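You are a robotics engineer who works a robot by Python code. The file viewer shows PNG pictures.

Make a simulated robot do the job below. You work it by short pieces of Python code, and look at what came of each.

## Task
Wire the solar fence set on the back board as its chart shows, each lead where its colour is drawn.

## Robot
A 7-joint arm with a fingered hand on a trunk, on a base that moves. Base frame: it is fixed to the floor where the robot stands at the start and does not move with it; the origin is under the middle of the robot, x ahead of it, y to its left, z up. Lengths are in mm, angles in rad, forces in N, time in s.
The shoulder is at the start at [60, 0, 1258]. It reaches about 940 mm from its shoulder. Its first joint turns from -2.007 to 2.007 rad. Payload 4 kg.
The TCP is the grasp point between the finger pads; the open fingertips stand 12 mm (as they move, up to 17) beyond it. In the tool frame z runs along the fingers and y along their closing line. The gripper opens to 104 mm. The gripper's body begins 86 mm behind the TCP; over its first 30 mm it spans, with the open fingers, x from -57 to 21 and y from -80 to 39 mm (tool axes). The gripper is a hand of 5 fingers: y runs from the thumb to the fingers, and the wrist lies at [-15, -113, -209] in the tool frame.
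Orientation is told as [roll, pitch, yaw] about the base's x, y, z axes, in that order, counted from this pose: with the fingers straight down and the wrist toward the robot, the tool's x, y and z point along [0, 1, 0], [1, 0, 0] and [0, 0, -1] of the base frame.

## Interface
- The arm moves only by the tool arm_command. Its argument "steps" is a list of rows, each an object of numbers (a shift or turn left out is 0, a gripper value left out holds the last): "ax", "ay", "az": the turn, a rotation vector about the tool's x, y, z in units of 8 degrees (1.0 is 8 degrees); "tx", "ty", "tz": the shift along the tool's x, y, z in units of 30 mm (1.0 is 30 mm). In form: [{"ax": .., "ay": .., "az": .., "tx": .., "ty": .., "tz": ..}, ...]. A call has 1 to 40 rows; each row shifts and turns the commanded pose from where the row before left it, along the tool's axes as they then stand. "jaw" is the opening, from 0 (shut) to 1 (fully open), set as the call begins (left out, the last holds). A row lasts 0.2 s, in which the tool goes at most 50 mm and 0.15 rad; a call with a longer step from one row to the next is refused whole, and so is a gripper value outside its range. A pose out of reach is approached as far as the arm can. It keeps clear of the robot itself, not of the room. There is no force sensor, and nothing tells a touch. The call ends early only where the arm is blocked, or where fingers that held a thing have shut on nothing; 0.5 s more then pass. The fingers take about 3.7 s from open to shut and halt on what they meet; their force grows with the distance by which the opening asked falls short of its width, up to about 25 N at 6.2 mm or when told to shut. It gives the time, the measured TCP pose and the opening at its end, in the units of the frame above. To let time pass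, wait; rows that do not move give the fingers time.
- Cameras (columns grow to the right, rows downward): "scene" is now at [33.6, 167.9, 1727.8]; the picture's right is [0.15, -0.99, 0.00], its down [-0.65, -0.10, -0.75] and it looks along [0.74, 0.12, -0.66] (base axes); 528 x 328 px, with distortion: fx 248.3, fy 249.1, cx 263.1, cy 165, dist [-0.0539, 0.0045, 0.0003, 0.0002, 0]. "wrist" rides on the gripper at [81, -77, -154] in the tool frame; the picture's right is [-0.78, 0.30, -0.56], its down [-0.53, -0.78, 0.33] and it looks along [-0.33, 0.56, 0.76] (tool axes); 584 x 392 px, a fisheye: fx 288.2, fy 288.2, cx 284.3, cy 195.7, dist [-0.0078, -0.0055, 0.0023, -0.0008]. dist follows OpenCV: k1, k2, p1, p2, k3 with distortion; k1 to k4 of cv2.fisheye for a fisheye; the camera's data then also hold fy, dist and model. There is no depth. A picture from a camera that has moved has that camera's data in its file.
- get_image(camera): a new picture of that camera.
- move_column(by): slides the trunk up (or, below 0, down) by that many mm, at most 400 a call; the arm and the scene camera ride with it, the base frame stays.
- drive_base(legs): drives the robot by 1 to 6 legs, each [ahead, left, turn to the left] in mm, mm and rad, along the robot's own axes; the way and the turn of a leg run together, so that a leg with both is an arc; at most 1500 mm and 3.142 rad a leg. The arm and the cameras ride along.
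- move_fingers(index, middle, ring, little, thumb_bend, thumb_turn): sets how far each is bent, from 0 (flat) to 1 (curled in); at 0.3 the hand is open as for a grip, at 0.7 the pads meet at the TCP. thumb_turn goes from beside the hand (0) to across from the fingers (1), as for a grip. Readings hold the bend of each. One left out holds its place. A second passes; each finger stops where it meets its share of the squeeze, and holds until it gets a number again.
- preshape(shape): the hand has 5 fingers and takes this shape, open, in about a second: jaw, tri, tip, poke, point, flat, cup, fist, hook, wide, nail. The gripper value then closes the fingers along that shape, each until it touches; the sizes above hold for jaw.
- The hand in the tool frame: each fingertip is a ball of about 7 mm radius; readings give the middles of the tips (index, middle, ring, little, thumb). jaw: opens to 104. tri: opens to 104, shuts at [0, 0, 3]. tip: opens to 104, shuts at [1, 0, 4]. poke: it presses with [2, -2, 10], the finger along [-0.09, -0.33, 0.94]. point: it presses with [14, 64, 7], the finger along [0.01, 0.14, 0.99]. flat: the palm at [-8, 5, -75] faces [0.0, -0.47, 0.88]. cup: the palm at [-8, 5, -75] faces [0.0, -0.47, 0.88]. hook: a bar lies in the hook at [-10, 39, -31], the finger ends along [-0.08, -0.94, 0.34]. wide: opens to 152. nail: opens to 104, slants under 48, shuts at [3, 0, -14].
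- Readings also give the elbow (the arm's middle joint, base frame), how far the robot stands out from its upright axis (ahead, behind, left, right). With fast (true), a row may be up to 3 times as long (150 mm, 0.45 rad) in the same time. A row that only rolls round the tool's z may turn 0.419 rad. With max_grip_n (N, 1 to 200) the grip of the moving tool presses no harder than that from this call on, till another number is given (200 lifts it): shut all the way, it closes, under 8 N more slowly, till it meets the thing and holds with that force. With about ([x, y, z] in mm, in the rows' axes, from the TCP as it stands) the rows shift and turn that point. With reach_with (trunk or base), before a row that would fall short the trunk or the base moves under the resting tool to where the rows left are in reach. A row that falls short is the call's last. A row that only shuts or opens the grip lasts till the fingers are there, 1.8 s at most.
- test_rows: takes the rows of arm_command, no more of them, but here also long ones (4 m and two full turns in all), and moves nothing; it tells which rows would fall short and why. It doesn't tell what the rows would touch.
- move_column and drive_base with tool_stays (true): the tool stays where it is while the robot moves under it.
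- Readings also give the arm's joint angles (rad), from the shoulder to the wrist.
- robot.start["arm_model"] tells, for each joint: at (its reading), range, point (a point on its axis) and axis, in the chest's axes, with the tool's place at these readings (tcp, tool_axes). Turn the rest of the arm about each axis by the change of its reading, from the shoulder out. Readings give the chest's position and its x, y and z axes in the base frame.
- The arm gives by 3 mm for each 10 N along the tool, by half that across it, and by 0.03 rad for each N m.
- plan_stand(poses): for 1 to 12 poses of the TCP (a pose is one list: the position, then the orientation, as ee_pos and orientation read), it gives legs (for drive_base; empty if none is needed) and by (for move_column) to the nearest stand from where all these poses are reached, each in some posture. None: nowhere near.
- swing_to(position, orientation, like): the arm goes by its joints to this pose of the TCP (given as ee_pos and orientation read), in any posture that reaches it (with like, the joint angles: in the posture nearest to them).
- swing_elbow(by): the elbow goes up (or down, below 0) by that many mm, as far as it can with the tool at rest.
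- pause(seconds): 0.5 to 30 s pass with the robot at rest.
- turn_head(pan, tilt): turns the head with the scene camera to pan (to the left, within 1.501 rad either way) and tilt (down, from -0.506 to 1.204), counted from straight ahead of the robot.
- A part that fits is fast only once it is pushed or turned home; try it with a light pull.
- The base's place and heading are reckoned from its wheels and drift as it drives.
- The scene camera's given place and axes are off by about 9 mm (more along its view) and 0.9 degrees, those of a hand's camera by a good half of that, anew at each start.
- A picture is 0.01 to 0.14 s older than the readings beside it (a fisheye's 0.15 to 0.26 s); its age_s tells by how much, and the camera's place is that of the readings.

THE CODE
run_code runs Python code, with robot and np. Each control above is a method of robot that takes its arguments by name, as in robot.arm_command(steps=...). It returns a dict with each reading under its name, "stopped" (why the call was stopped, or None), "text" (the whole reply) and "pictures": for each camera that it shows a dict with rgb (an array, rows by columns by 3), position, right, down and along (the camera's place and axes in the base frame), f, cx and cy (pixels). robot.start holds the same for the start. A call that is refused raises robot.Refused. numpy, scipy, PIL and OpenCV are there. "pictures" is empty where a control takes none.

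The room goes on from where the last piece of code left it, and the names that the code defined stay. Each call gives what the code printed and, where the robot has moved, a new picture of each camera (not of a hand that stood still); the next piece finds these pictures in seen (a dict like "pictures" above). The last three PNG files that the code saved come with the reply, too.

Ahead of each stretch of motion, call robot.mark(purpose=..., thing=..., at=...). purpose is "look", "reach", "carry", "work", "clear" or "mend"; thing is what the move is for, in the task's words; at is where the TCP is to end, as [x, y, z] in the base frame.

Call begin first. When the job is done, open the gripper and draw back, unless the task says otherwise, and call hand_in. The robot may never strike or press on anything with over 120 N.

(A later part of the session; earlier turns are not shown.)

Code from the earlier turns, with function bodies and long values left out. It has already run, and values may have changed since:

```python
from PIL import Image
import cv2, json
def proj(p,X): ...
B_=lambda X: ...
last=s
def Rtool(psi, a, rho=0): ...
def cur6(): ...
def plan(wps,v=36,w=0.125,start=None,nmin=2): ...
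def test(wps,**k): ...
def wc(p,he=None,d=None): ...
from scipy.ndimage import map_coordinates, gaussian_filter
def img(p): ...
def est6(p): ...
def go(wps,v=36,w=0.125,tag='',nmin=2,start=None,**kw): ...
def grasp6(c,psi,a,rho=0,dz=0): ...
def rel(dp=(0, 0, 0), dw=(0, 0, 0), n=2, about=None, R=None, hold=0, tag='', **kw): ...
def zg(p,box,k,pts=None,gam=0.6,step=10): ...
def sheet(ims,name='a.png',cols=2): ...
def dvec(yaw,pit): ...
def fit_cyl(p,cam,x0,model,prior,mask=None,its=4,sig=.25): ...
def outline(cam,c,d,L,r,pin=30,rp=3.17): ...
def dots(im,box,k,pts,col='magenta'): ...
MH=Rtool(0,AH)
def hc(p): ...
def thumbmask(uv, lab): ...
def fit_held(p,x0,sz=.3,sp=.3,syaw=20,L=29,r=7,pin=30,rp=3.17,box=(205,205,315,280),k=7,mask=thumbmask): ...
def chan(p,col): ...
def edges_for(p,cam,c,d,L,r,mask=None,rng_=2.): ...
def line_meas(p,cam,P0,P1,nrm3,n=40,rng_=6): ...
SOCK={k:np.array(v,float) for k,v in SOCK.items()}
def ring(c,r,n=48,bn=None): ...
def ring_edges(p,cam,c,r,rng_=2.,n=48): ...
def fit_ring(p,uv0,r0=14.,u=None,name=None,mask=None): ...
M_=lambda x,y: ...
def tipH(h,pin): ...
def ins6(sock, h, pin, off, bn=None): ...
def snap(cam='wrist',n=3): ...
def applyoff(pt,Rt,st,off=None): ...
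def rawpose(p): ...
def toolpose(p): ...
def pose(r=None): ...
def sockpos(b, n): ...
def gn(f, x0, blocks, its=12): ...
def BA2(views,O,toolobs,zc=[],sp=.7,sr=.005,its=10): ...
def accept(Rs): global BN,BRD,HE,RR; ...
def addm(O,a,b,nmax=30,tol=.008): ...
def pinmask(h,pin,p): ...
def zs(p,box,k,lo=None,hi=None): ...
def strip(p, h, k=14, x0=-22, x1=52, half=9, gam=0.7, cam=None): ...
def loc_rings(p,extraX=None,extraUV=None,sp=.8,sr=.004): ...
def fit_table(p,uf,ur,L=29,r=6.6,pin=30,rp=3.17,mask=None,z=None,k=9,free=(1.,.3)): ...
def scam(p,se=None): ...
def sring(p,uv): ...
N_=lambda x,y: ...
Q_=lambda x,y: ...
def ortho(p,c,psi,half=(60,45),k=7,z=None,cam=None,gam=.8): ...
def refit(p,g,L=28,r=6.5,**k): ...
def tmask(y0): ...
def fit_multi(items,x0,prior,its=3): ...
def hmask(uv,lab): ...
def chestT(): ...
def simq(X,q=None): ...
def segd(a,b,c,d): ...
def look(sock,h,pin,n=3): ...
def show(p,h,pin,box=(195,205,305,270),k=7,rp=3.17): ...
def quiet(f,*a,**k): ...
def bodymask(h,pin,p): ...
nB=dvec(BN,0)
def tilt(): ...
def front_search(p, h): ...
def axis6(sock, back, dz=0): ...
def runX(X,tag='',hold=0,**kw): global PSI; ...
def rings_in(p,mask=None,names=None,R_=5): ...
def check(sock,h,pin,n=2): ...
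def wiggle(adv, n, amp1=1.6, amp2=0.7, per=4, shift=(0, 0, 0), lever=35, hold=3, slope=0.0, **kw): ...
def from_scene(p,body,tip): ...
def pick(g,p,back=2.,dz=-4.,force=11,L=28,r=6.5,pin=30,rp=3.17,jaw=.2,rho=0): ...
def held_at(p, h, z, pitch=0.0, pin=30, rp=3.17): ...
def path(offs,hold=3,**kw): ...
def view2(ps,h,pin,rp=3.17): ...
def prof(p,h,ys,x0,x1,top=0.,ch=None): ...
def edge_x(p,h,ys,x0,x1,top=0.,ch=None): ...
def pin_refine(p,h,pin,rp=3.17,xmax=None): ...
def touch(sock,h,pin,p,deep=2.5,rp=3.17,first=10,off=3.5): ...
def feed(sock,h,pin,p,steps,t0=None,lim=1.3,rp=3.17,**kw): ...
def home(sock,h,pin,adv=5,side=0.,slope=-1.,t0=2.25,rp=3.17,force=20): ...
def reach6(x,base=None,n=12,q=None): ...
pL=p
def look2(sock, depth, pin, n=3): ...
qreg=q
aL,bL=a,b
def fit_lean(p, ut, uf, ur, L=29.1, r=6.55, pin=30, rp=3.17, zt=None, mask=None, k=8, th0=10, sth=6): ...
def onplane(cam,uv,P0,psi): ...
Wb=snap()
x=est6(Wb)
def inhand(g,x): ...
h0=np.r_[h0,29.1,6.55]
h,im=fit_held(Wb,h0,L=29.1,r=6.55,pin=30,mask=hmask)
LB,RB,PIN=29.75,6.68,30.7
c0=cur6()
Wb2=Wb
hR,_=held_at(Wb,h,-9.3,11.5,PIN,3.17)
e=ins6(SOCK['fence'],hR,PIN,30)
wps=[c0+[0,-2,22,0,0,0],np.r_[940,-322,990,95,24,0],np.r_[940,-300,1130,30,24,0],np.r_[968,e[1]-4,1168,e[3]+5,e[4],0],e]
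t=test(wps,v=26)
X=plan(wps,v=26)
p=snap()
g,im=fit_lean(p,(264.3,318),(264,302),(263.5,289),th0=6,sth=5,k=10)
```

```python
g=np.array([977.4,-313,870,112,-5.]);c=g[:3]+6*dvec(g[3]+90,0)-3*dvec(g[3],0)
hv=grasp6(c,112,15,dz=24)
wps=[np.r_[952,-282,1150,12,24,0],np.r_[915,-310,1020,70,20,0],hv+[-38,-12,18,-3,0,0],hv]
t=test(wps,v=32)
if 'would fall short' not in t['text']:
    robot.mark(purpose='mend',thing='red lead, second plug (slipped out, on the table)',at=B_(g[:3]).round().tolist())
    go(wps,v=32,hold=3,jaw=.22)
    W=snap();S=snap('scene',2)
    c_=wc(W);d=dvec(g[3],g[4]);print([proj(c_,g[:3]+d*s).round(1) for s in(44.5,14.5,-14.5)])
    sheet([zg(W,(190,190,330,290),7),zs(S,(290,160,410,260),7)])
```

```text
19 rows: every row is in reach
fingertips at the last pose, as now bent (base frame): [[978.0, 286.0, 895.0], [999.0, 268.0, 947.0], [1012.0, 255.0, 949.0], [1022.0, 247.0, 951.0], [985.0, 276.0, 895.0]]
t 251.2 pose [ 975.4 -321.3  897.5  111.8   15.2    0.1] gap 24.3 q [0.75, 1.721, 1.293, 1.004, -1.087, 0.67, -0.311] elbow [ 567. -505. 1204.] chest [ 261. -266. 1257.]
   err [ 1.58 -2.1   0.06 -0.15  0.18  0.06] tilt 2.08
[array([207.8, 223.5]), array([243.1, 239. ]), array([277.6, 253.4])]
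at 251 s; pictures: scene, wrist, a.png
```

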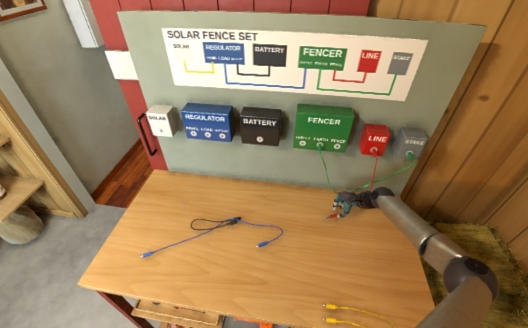

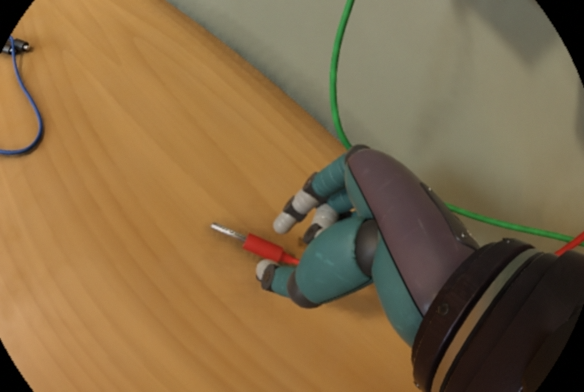

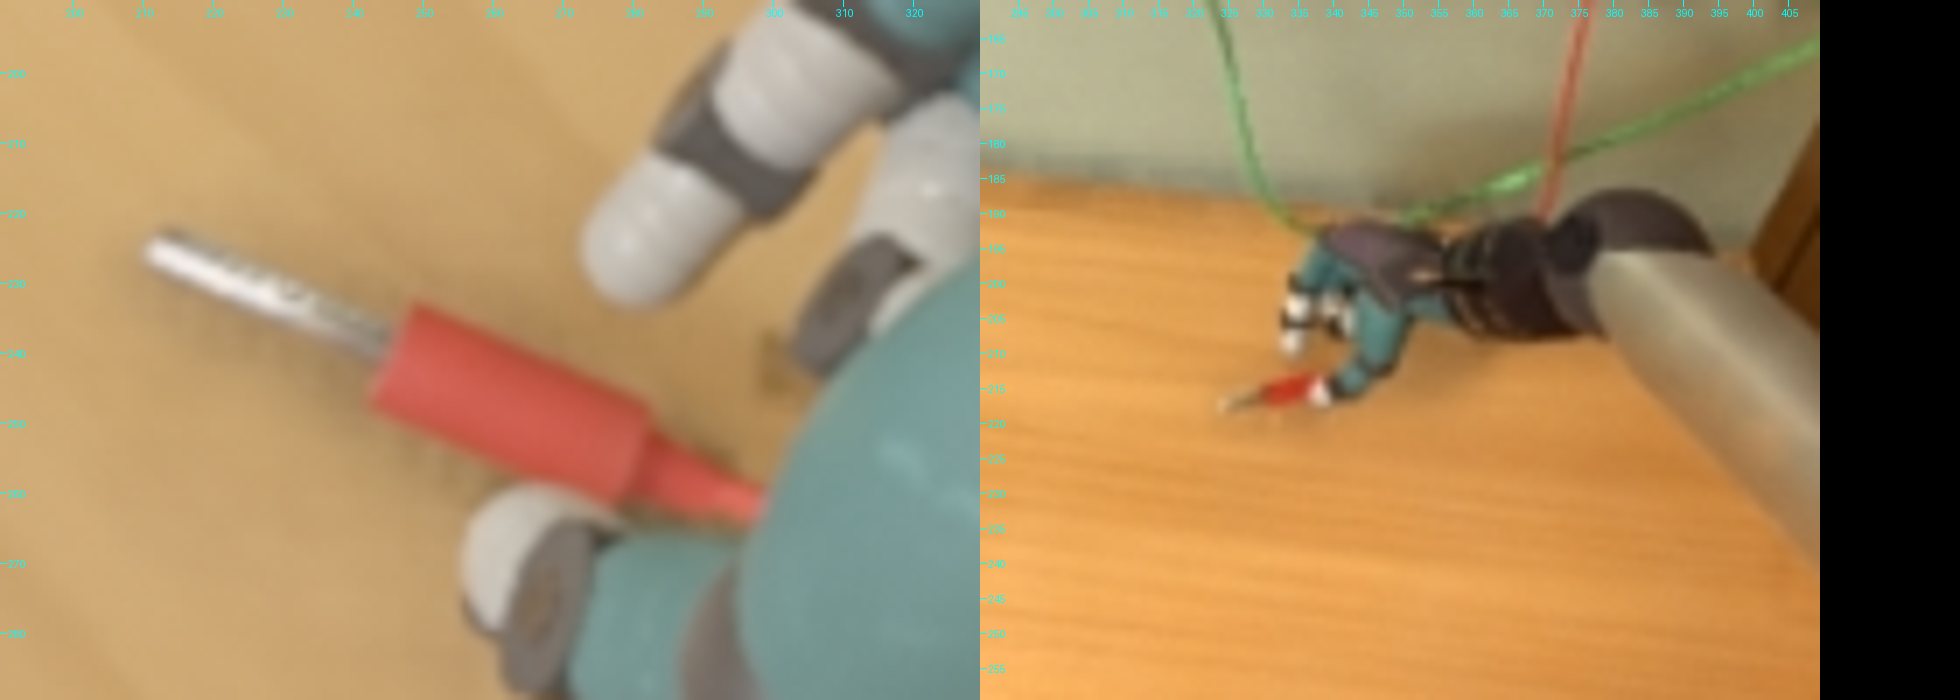

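```python
g,im=fit_lean(W,(209.3,224.3),(245.5,240),(279.5,254.5),th0=5,sth=4)
g1,_=refit(W,np.r_[g[:2],869.6,g[3],0],L=29.1,r=6.55,mask=tmask(257))
def tipsim(p,box=(235,210,310,280),k=8):
    c=hc(p);im=zg(p,box,k);f=np.array(p['read']['fingertips'])[::4]@MH.T
    for P in f:
        w=c['position']-P;w/=np.linalg.norm(w);e1=np.cross(w,[1,0,0]);e1/=np.linalg.norm(e1);e2=np.cross(w,e1);th=np.linspace(0,6.28,20)[:,None]
        im=dots(im,box,k,proj(c,P+7*(np.cos(th)*e1+np.sin(th)*e2)),'yellow')
    print(p['read']['t'],p['read']['bend'],p['read']['finger_gap'],f.round(1).tolist());return im
sheet([tipsim(x) for x in (W,pL,bL,qreg,Wb2)]+[im.resize((600,int(600*im.height/im.width)))],cols=3)
```

```text
plug [ 978.65 -314.91  868.49] [112.3   3.2] from [ 978.2 -314.7  112.2    5. ] rms 0.3 56
plug [ 978.1  -314.87  113.29   28.21    6.52] from [ 978.6 -314.9  112.3] rms 0.13 45
251.2 [0.61, 0.93, 0.95, 0.96, 0.61, 1.0] 24.3 [[2.1, -17.7, -2.8], [2.6, 19.2, -2.6]]
187.8 [0.67, 1.0, 1.0, 1.0, 0.66, 1.0] 12.9 [[2.5, -11.6, -2.5], [4.1, 12.1, -0.6]]
195.7 [0.67, 1.0, 1.0, 1.0, 0.66, 1.0] 10.4 [[3.4, -10.4, -2.2], [4.4, 12.7, -0.5]]
204.6 [0.67, 0.97, 0.98, 0.99, 0.65, 1.0] 6.4 [[3.1, -8.7, -1.6], [2.0, 13.5, -2.8]]
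240.6 [0.67, 0.96, 0.98, 0.99, 0.67, 1.0] 7.2 [[3.3, -9.6, -2.5], [3.0, 13.1, -1.0]]
at 251 s; pictures: a.png
```

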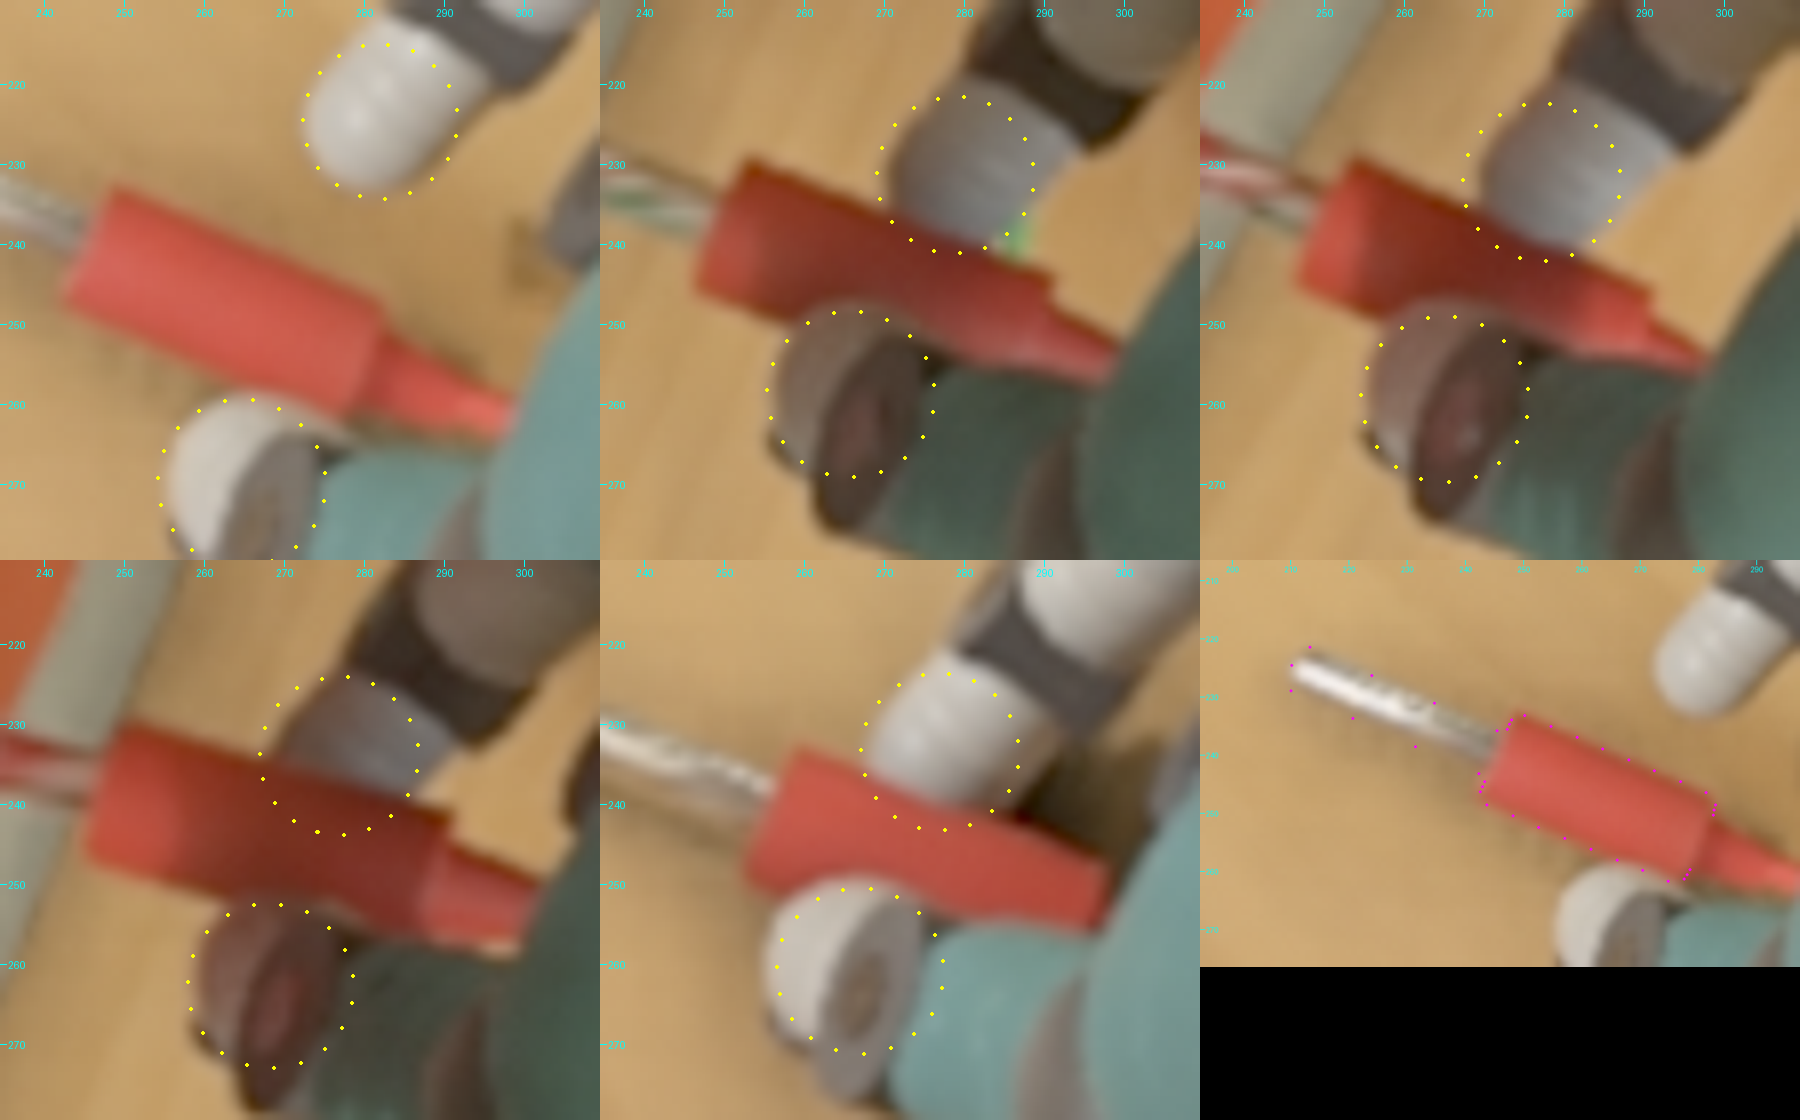

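```python
c=np.r_[(g[:3]-3.5*dvec(g[3],0))[:2],864.5]
wps=[grasp6(c,g[3],18,rho=-2,dz=15),grasp6(c,g[3],20,rho=-2)]
go(wps,v=7,start=est6(W),hold=2,jaw=.19)
Wa=snap();print(Wa['read']['fingertips'][::4]);tipsim(Wa,(205,205,315,280),7).save('a.png')
```

```text
t 253.6 pose [ 981.2 -320.2  872.9  112.1   19.8   -2.2] gap 20.6 q [0.721, 1.829, 1.381, 0.862, -0.998, 0.717, -0.487] elbow [ 570. -492. 1167.] chest [ 260. -266. 1256.]
   err [ 0.37 -0.49  5.09 -0.24 -0.18 -0.23] tilt 0.8
[[0.3, 16.9, 4.4], [1.0, -18.9, 3.4]]
253.6 [0.62, 0.93, 0.95, 0.96, 0.62, 1.0] 20.6 [[2.8, -16.9, -3.4], [2.8, 18.9, -2.2]]
at 254 s; pictures: scene, wrist, a.png
```

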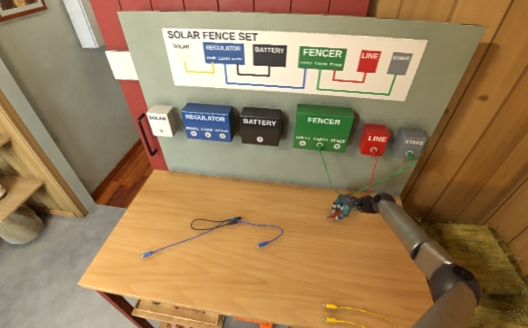

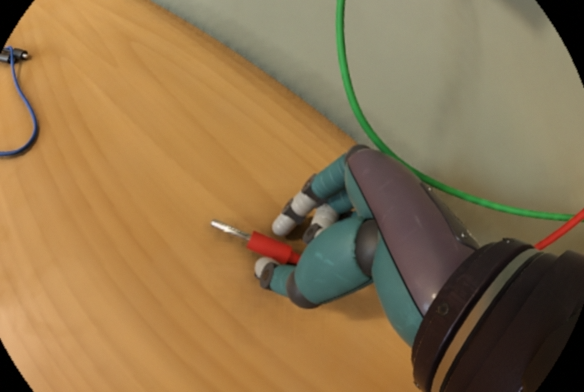

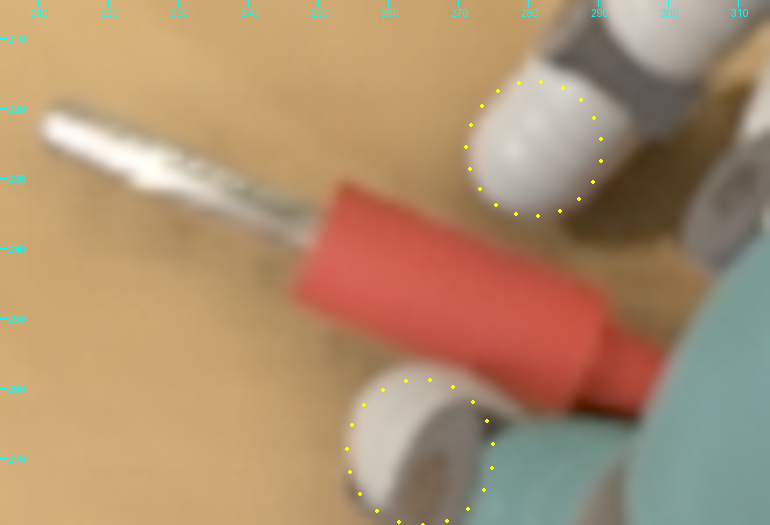

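```python
gA,_=refit(Wa,np.r_[g[:2],869.3,g[3],0],L=29.1,r=6.55,mask=tmask(255))
quiet(rel,[0,0,0],n=1,hold=2,jaw=0.0,max_grip_n=9)
Wb=snap();x=est6(Wb);print(x,tilt())
h0=np.r_[inhand(np.r_[g[:2],869.3,g[3],0],x),29.1,6.55];print(h0);h0[:3]+=front_search(Wb,h0)*dvec(h0[3],h0[4])
h,im=fit_held(Wb,h0,L=29.1,r=6.55,pin=30,mask=hmask)
def seat(p,h):
    # height of the plug's axis above the line between the fingertips, from the picture
    f=np.array(p['read']['fingertips'])[::4]@MH.T;m=f.mean(0);d=dvec(h[3],h[4]);P=h[:3]+d*((m-h[:3])@d)
    w=hc(p)['position']-P;e=f[1]-f[0];t=-((P-m)@e+.3*np.linalg.norm(e))/(w@e);Q=P+w*t
    print('seat',round(Q[2]-m[2],1),'sep',round(np.linalg.norm(e),1),'along',round((m-h[:3])@d,1),'skew',round(np.degrees(np.arcsin(e@d/np.linalg.norm(e))),1));return Q[2]-m[2]
seat(Wb,h);sheet([im,tipsim(Wb,(205,205,315,280),7)])
```

```text
plug [ 977.87 -317.18  111.99   29.05    6.53] from [ 978.6 -314.9  112.3] rms 0.12 41
[ 980.876 -320.908  873.656  112.138   19.752   -2.158] 0.6073107676969587
[ 7.36  -0.032 -2.397  0.184 16.255 29.1    6.55 ]
held [ 5.79  3.33 -2.82  0.59 16.25 29.1   6.57] rms 0.14 33 tip [48.55  3.78  9.65]
seat -1.5 sep 23.5 along -1.4 skew -1.9
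255.3 [0.69, 0.98, 1.0, 1.0, 0.65, 1.0] 8.5 [[4.7, -8.1, -2.3], [3.2, 15.3, -0.6]]
at 255 s; pictures: scene, wrist, a.png
```

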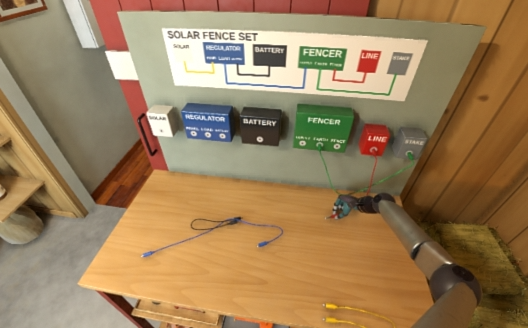

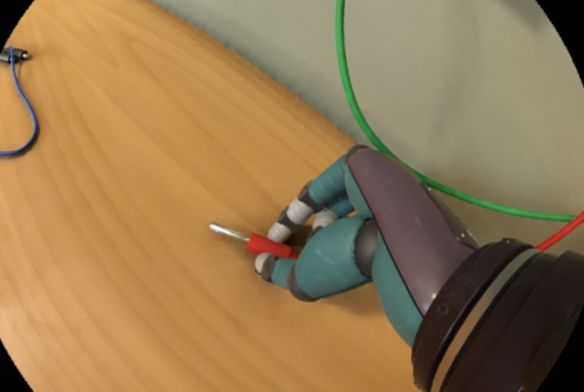

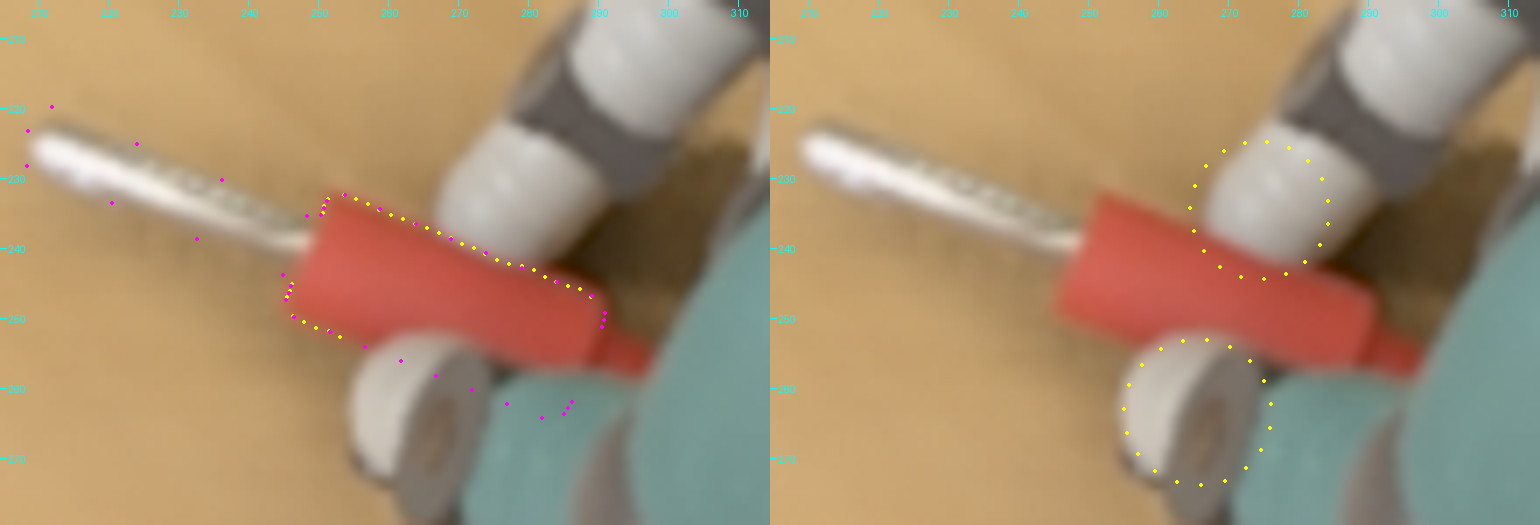

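```python
Wb3=Wb;hT=h.copy();st=wps[-1]
robot.mark(purpose='carry',thing='red lead, second plug, to FENCE',at=B_(ins6(SOCK['fence'],h,PIN,-PIN)[:3]).round().tolist())
wps=[st+[0,0,24,0,0,1],np.r_[948,-320,950,102,20,0]]
go(wps,v=20,start=st,hold=2,max_grip_n=5)
Wc=snap('wrist',2);h,im=fit_held(Wc,h,L=29.1,r=6.55,pin=30,mask=hmask);seat(Wc,h);sheet([im,tipsim(Wc,(205,205,315,280),7)])
```

```text
t 257.3 pose [ 946.6 -320.5  948.6  102.    19.9   -0.1] gap 5.3 q [0.867, 1.566, 1.204, 1.26, -1.108, 0.545, 0.042] elbow [ 542. -540. 1261.] chest [ 261. -268. 1258.]
   err [-1.38 -0.5  -1.4  -0.01 -0.06 -0.06] tilt 1.97
held [ 4.88  2.29 -2.86  6.75 16.24 28.52  6.48] rms 0.12 35 tip [47.36  7.31  9.61]
seat -1.4 sep 24.9 along -2.2 skew 2.5
257.3 [0.65, 0.98, 0.99, 1.0, 0.67, 1.0] 5.3 [[3.8, -10.9, -3.8], [2.2, 13.9, -4.2]]
at 257 s; pictures: scene, wrist, a.png
```

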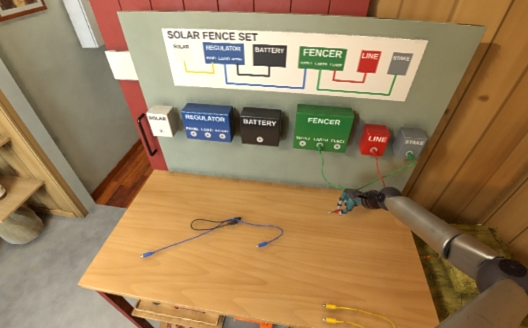

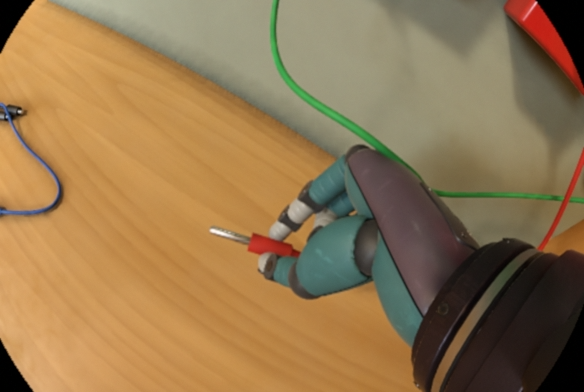

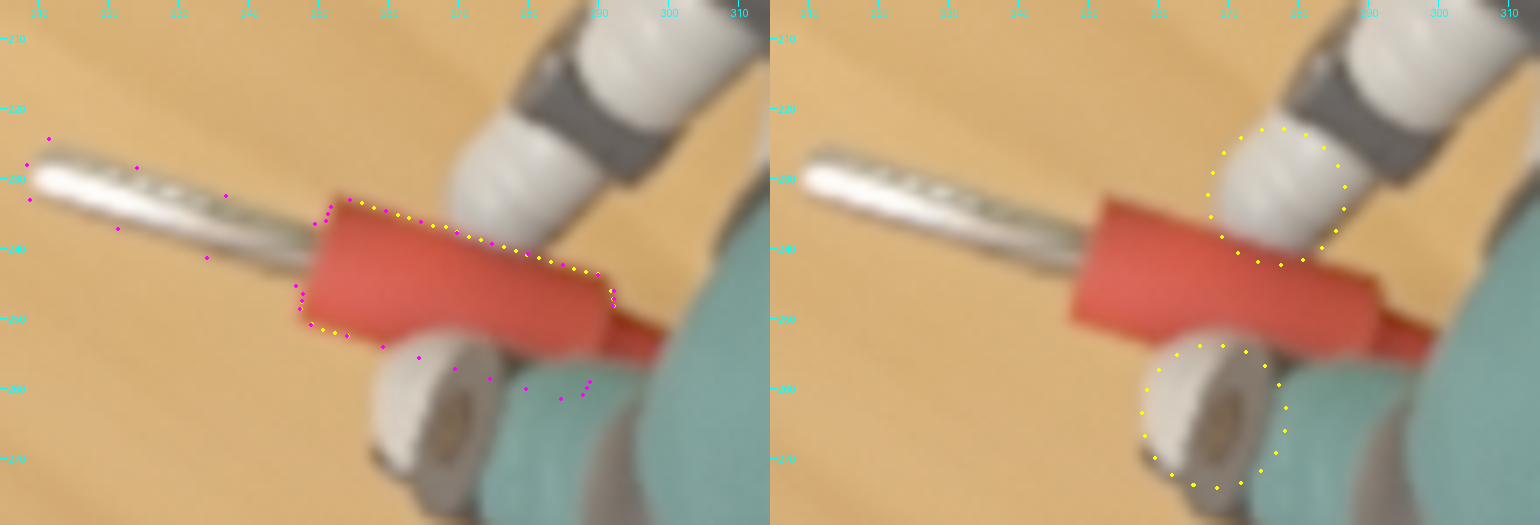

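```python
S=snap('scene',2);Wd=snap('wrist',2)
h,im=fit_held(Wd,h,L=29.1,r=6.55,pin=30,mask=hmask);seat(Wd,h)
sheet([zs(S,(310,150,420,230),8),zg(Wd,(250,0,584,260),3)])
```

```text
held [ 4.9   2.27 -2.89  6.8  16.23 28.51  6.5 ] rms 0.15 35 tip [47.37  7.34  9.56]
seat -1.4 sep 24.9 along -2.2 skew 2.6
at 257 s; pictures: none, as the robot has not moved
```

```python
_sheet=sheet
def sheet(ims,name='a.png',cols=2):
    cols=min(cols,len(ims));w=max(i.width for i in ims);h=max(i.height for i in ims);rows=(len(ims)+cols-1)//cols
    S=Image.new('RGB',(w*cols,h*rows))
    for n,i in enumerate(ims): S.paste(i,(n%cols*w,n//cols*h))
    S.thumbnail((1900,1900));S.save(name)
sheet([zs(S,(310,150,420,230),7),zg(Wd,(250,0,584,260),2)])
```

```text
at 257 s; pictures: a.png
```

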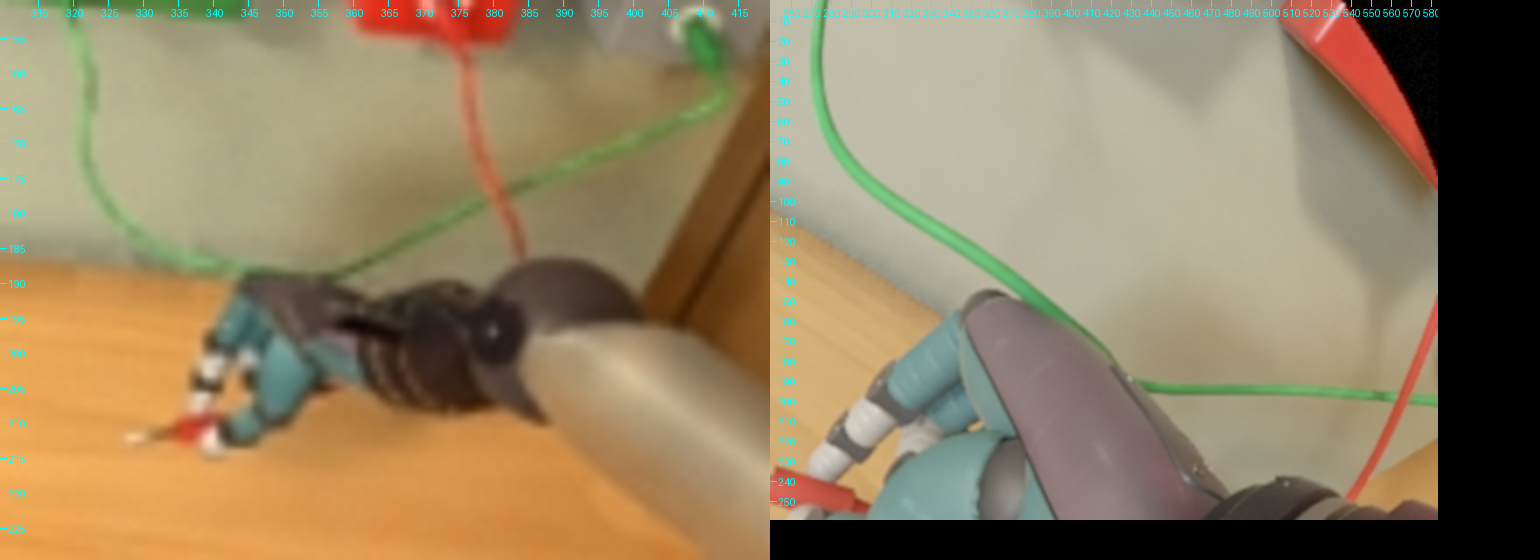

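```python
go([np.r_[885,-322,955,88,20,0]],v=20,hold=2)
S=snap('scene',2);Wd=snap('wrist',2)
h,im=fit_held(Wd,h,L=29.1,r=6.55,pin=30,mask=hmask);seat(Wd,h)
sheet([zs(S,(310,150,420,240),7),im])
```

```text
t 259.6 pose [ 886.3 -320.2  953.6   88.2   19.9   -0. ] gap 6.6 q [0.756, 1.14, 0.672, 1.635, -1.36, 0.019, 0.916] elbow [ 547. -488. 1406.] chest [ 261. -267. 1258.]
   err [ 1.32  1.84 -1.4   0.19 -0.12  0.  ] tilt 1.77
held [ 4.84  2.02 -2.93  7.69 16.22 28.6   6.49] rms 0.12 35 tip [47.23  7.75  9.52]
seat -2.9 sep 23.6 along -2.2 skew 3.2
at 260 s; pictures: scene, wrist, a.png
```

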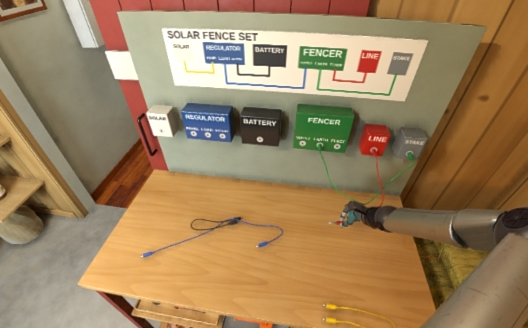

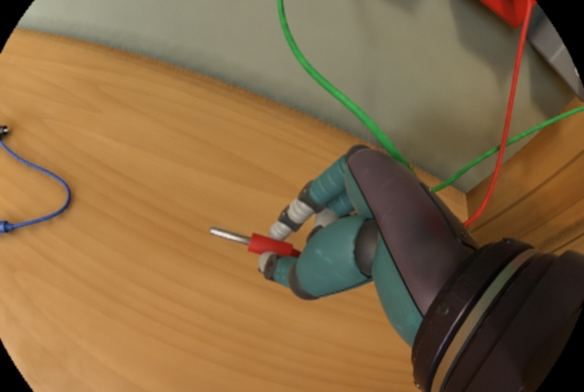

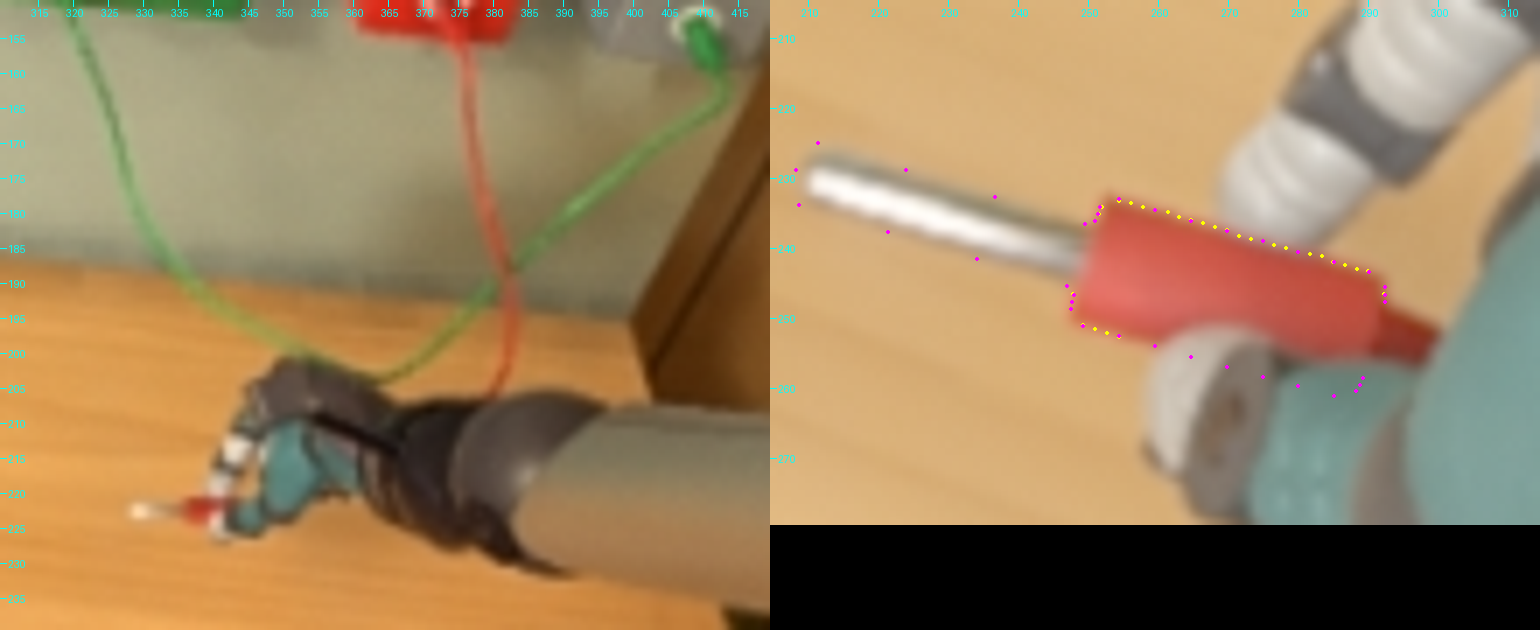

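```python
robot.mark(purpose='mend',thing='green cord lying on the back of the hand',at=B_([885,-335,920]).round().tolist())
go([np.r_[885,-335,920,86,20,6]],v=10,hold=2)
S=snap('scene',2);Wd=snap('wrist',2)
h,im=fit_held(Wd,h,L=29.1,r=6.55,pin=30,mask=hmask);seat(Wd,h)
sheet([zs(S,(310,150,420,240),7),im])
```

```text
t 261.4 pose [ 883.7 -335.6  920.6   85.7   20.1    5.7] gap 6.6 q [0.84, 1.297, 0.813, 1.548, -1.299, 0.223, 0.759] elbow [ 543. -518. 1353.] chest [ 261. -267. 1258.]
   err [-1.26 -0.62  0.6  -0.28  0.05 -0.33] tilt 1.72
held [ 4.79  1.94 -2.96  8.03 16.2  28.55  6.51] rms 0.12 34 tip [47.15  7.92  9.47]
seat -2.8 sep 23.6 along -2.1 skew 3.5
at 261 s; pictures: scene, wrist, a.png
```

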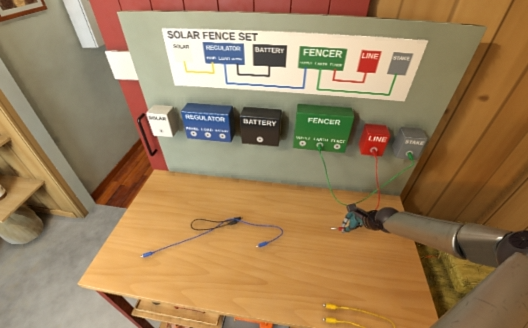

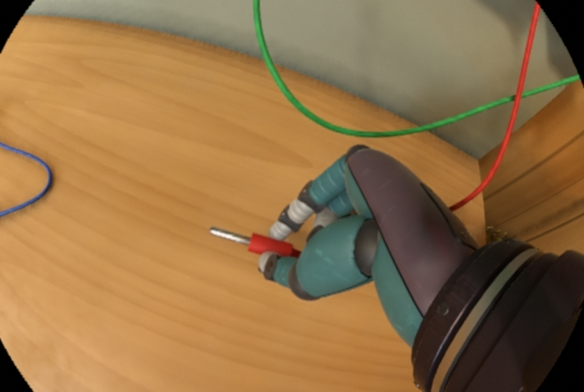

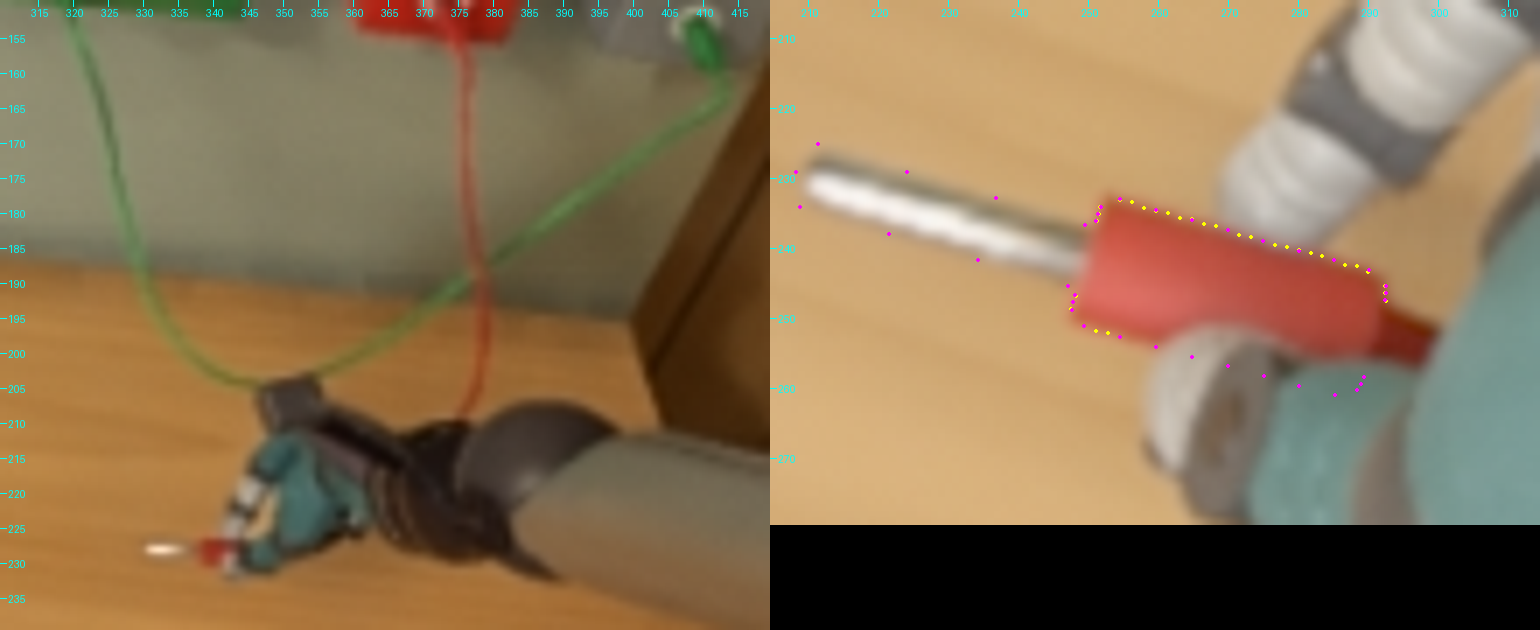

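```python
def unw(p,h,x0=-22,x1=50,k=12,gam=.7):
    c=hc(p);d=dvec(h[3],h[4]);w=c['position']-h[:3];e1=w-(w@d)*d;e1/=np.linalg.norm(e1);e2=np.cross(e1,d)
    xs=np.arange(x1,x0,-1/k);ys=np.arange(-9,9,1/k)
    P=h[:3]+xs[None,:,None]*d+ys[:,None,None]*e2;uv=proj(c,P.reshape(-1,3)).reshape(len(ys),len(xs),2).astype(np.float32)
    a=cv2.remap(img(p),uv[...,0],uv[...,1],cv2.INTER_CUBIC);return a,xs,ys
def arcs(p,h):
    a,xs,ys=unw(p,h,-22,22,10);out=[]
    R_=gaussian_filter(a[...,0],2);C_=gaussian_filter(a[...,0]-a[...,1],2)
    for y in np.arange(-5.5,5.6,1.):
        i=np.abs(ys-y).argmin();m=(xs<-11)&(xs>-18);gr=-np.gradient(R_[i]);f=(xs>11)&(xs<18);gf=np.gradient(C_[i])
        out.append((y,xs[m][gr[m].argmax()],xs[f][gf[f].argmax()]))
    return np.array(out).T.round(1)
ims=[]
for p_,h_ in((Wb3,hT),(Wd,h)):
    print(arcs(p_,h_));a=unw(p_,h_,k=20)[0];ims.append(Image.fromarray(a.clip(0,255).astype(np.uint8)))
sheet(ims,cols=1)
```

```text
[[ -5.5  -4.5  -3.5  -2.5  -1.5  -0.5   0.5   1.5   2.5   3.5   4.5   5.5]
 [-15.2 -15.  -15.2 -15.  -15.2 -15.1 -14.9 -14.2 -12.8 -12.9 -11.  -11.5]
 [ 14.7  14.5  14.7  14.4  14.7  14.4  14.6  14.9  14.6  14.8  14.5  14.8]]
[[ -5.5  -4.5  -3.5  -2.5  -1.5  -0.5   0.5   1.5   2.5   3.5   4.5   5.5]
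 [-12.7 -13.6 -14.8 -15.  -15.3 -15.4 -15.5 -15.2 -14.7 -12.7 -12.7 -11. ]
 [ 14.6  14.8  14.6  14.4  14.7  14.5  14.8  14.6  14.5  14.8  14.6  14.9]]
at 261 s; pictures: a.png
```

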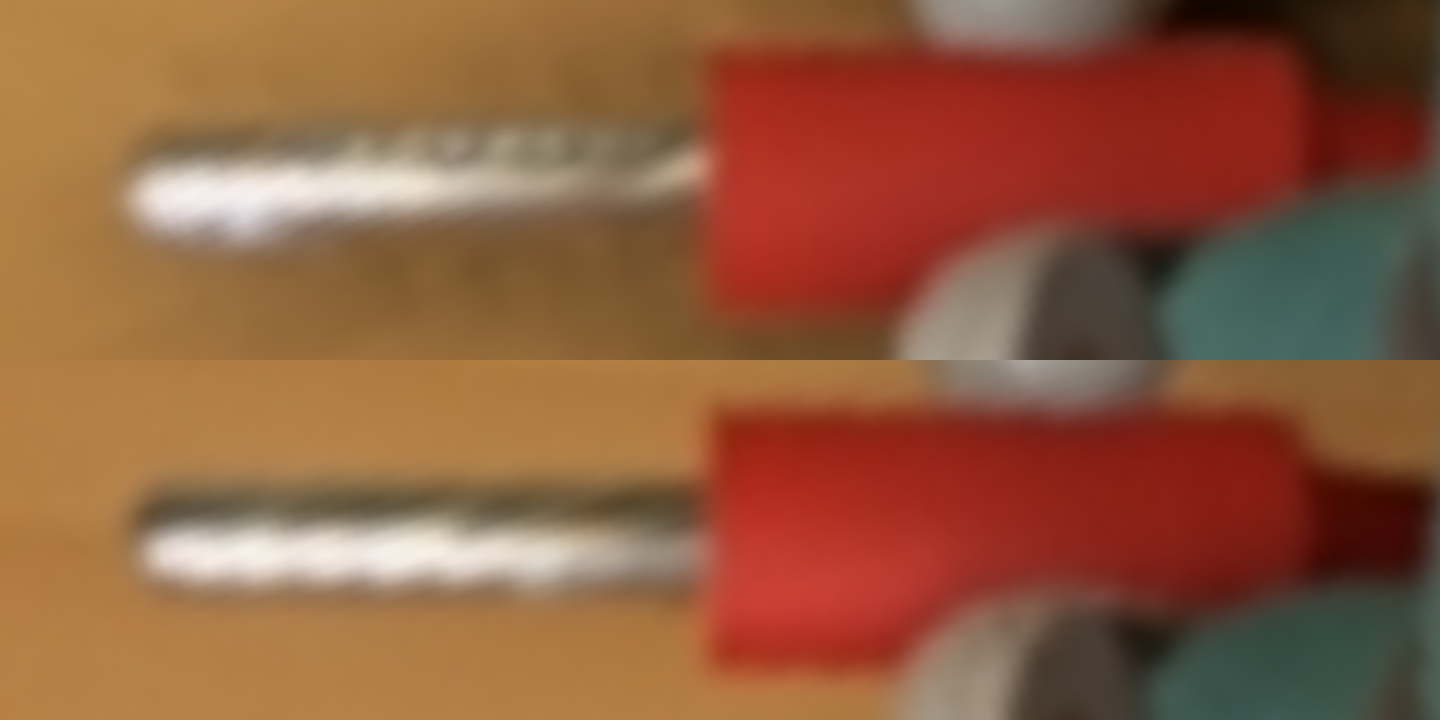

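```python
LB,RB,PIN,RP=29.7,6.65,30.3,2.85
hR,_=held_at(Wd,h,-9.6,12.5,PIN,RP)
e=ins6(SOCK['fence'],hR,PIN,28);print(e)
wps=[np.r_[893,-325,1010,60,22,2],np.r_[915,-298,1130,15,23,0],np.r_[962,e[1]-3,1168,e[3]+2,e[4],0],e]
t=test(wps,v=26)
if 'would fall short' not in t['text']:
    robot.mark(purpose='carry',thing='red lead, second plug, to FENCE',at=B_(ins6(SOCK['fence'],hR,PIN,-PIN)[:3]).round().tolist())
    go(wps,v=26,hold=3)
    p=look('fence',hR,PIN,n=5);h1,im=fit_held(p,hR,L=LB,r=RB,pin=PIN,rp=RP,mask=hmask,sz=.05,sp=.05);seat(p,h1)
    x=est6(p);R=Rtool(*x[3:]);P=np.array([x[:3]+R@MH.T@(h1[:3]+s*dvec(h1[3],h1[4])) for s in (LB/2+PIN,LB/2,-LB/2)]);Pm=P-2*np.outer((P-SOCK['fence'])@nB,nB)
    bx=(80,150,300,270);print(proj(wc(p),Pm).round(1));sheet([im,dots(zs(p,bx,5),bx,5,proj(wc(p),Pm))])
```

```text
held [ 6.11 -0.95 -9.6   6.14 12.5  29.91  6.77] rms 0.11 35 tip [49.94  3.76  0.17]
[ 998.817 -275.355 1167.58    -6.404   23.43     0.   ]
16 rows: every row is in reach
fingertips at the last pose, as now bent (base frame): [[987.0, 326.0, 1164.0], [952.0, 324.0, 1215.0], [935.0, 318.0, 1214.0], [923.0, 313.0, 1214.0], [974.0, 346.0, 1166.0]]
t 267.2 pose [1000.4 -272.4 1167.8   -5.8   23.2   -0.1] gap 6.8 q [-0.592, 1.056, -0.864, 1.002, 0.003, 1.072, 1.953] elbow [ 573. -100. 1430.] chest [ 262. -263. 1259.]
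   err [ 1.6   2.91  0.22  0.57 -0.22 -0.06] tilt 2.12
fence uv [179.44 214.46] v,z,r [-280.24 1152.69   12.43] rms 0.14 48
d [ 0.94  1.34  0.62  0.14 -1.86  1.23]
to face [25.45 -3.82 -1.42 -0.63  0.25 -0.04] [0.1, 11.3, 4.2] [0.1, -12.5, 2.5]
held [ 5.81 -0.77 -9.6   4.03 12.5  29.73  6.65] rms 0.14 40 tip [49.78  2.33  0.17]
seat -4.0 sep 23.9 along -2.1 skew 2.3
[[147.3 206.2]
 [114.4 195. ]
 [ 86.1 184.9]]
at 267 s; pictures: scene, wrist, a.png
```

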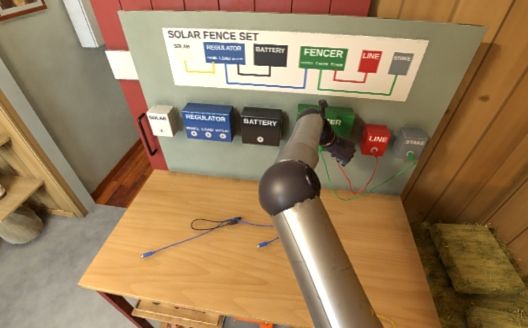

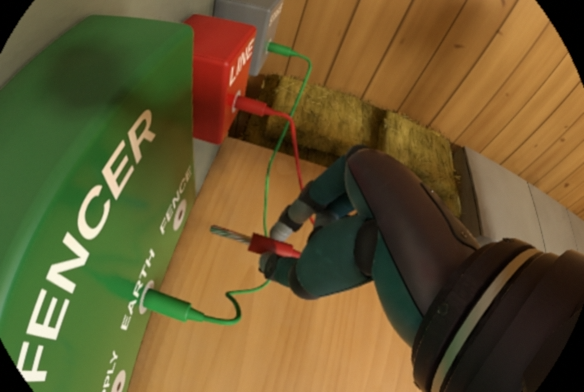

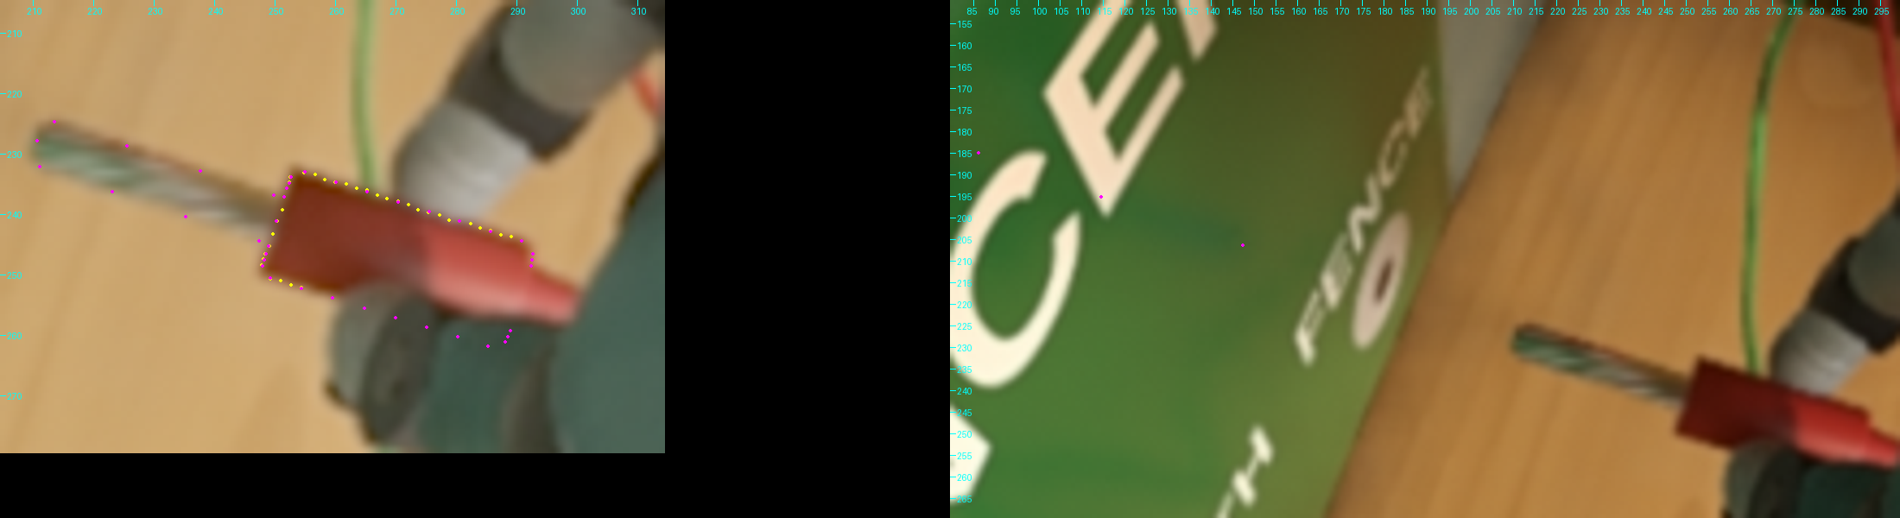

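```python
def mirror(p,sock,h,pin,rp,k=14,half=(32,22),dzs=(-6,0,6)):
    x=est6(p);R=Rtool(*x[3:]);c=wc(p);T=x[:3]+R@MH.T@tipH(h,pin);w=c['position']-T;w/=w[2];side=np.cross(nB,w);side/=np.linalg.norm(side)
    M=lambda P:P-2*np.outer((P-SOCK[sock])@nB,nB)
    uv0=proj(c,M(T[None]))[0];bx=(int(uv0[0]-half[0]-8),int(uv0[1]-half[1]),int(uv0[0]+half[0]-8),int(uv0[1]+half[1]))
    a=img(p)[bx[1]:bx[3],bx[0]:bx[2]];a=np.stack([gaussian_filter(a[...,i],.7) for i in range(3)],2)
    m=np.median(a[half[1]-8:half[1]+8,half[0]-6:half[0]+14].reshape(-1,3),0);b=(128+(a-m)*7).clip(0,255).astype(np.uint8)
    im=Image.fromarray(b).resize((b.shape[1]*k,b.shape[0]*k),Image.BICUBIC)
    for dz,col in zip(dzs,('blue','red','yellow')):
        uv=proj(c,M(np.array([T+w*dz+s*rp*side for s in(-1,0,1)])));im=dots(im,bx,k,uv,col);print(dz,uv[1].round(1))
    return im
p8=snap('wrist',8);p8['d']=p['d'];print(last['t'],p8['read']['t'])
sheet([mirror(p8,'fence',h1,PIN,RP),dots(zs(p8,(200,212,250,250),14),(200,212,250,250),14,proj(hc(p8),tipH(h1,PIN)[None]))])
```

```text
267.2 267.2
-6 [151.2 207.6]
0 [147.3 206.2]
6 [143.2 204.8]
at 267 s; pictures: a.png
```

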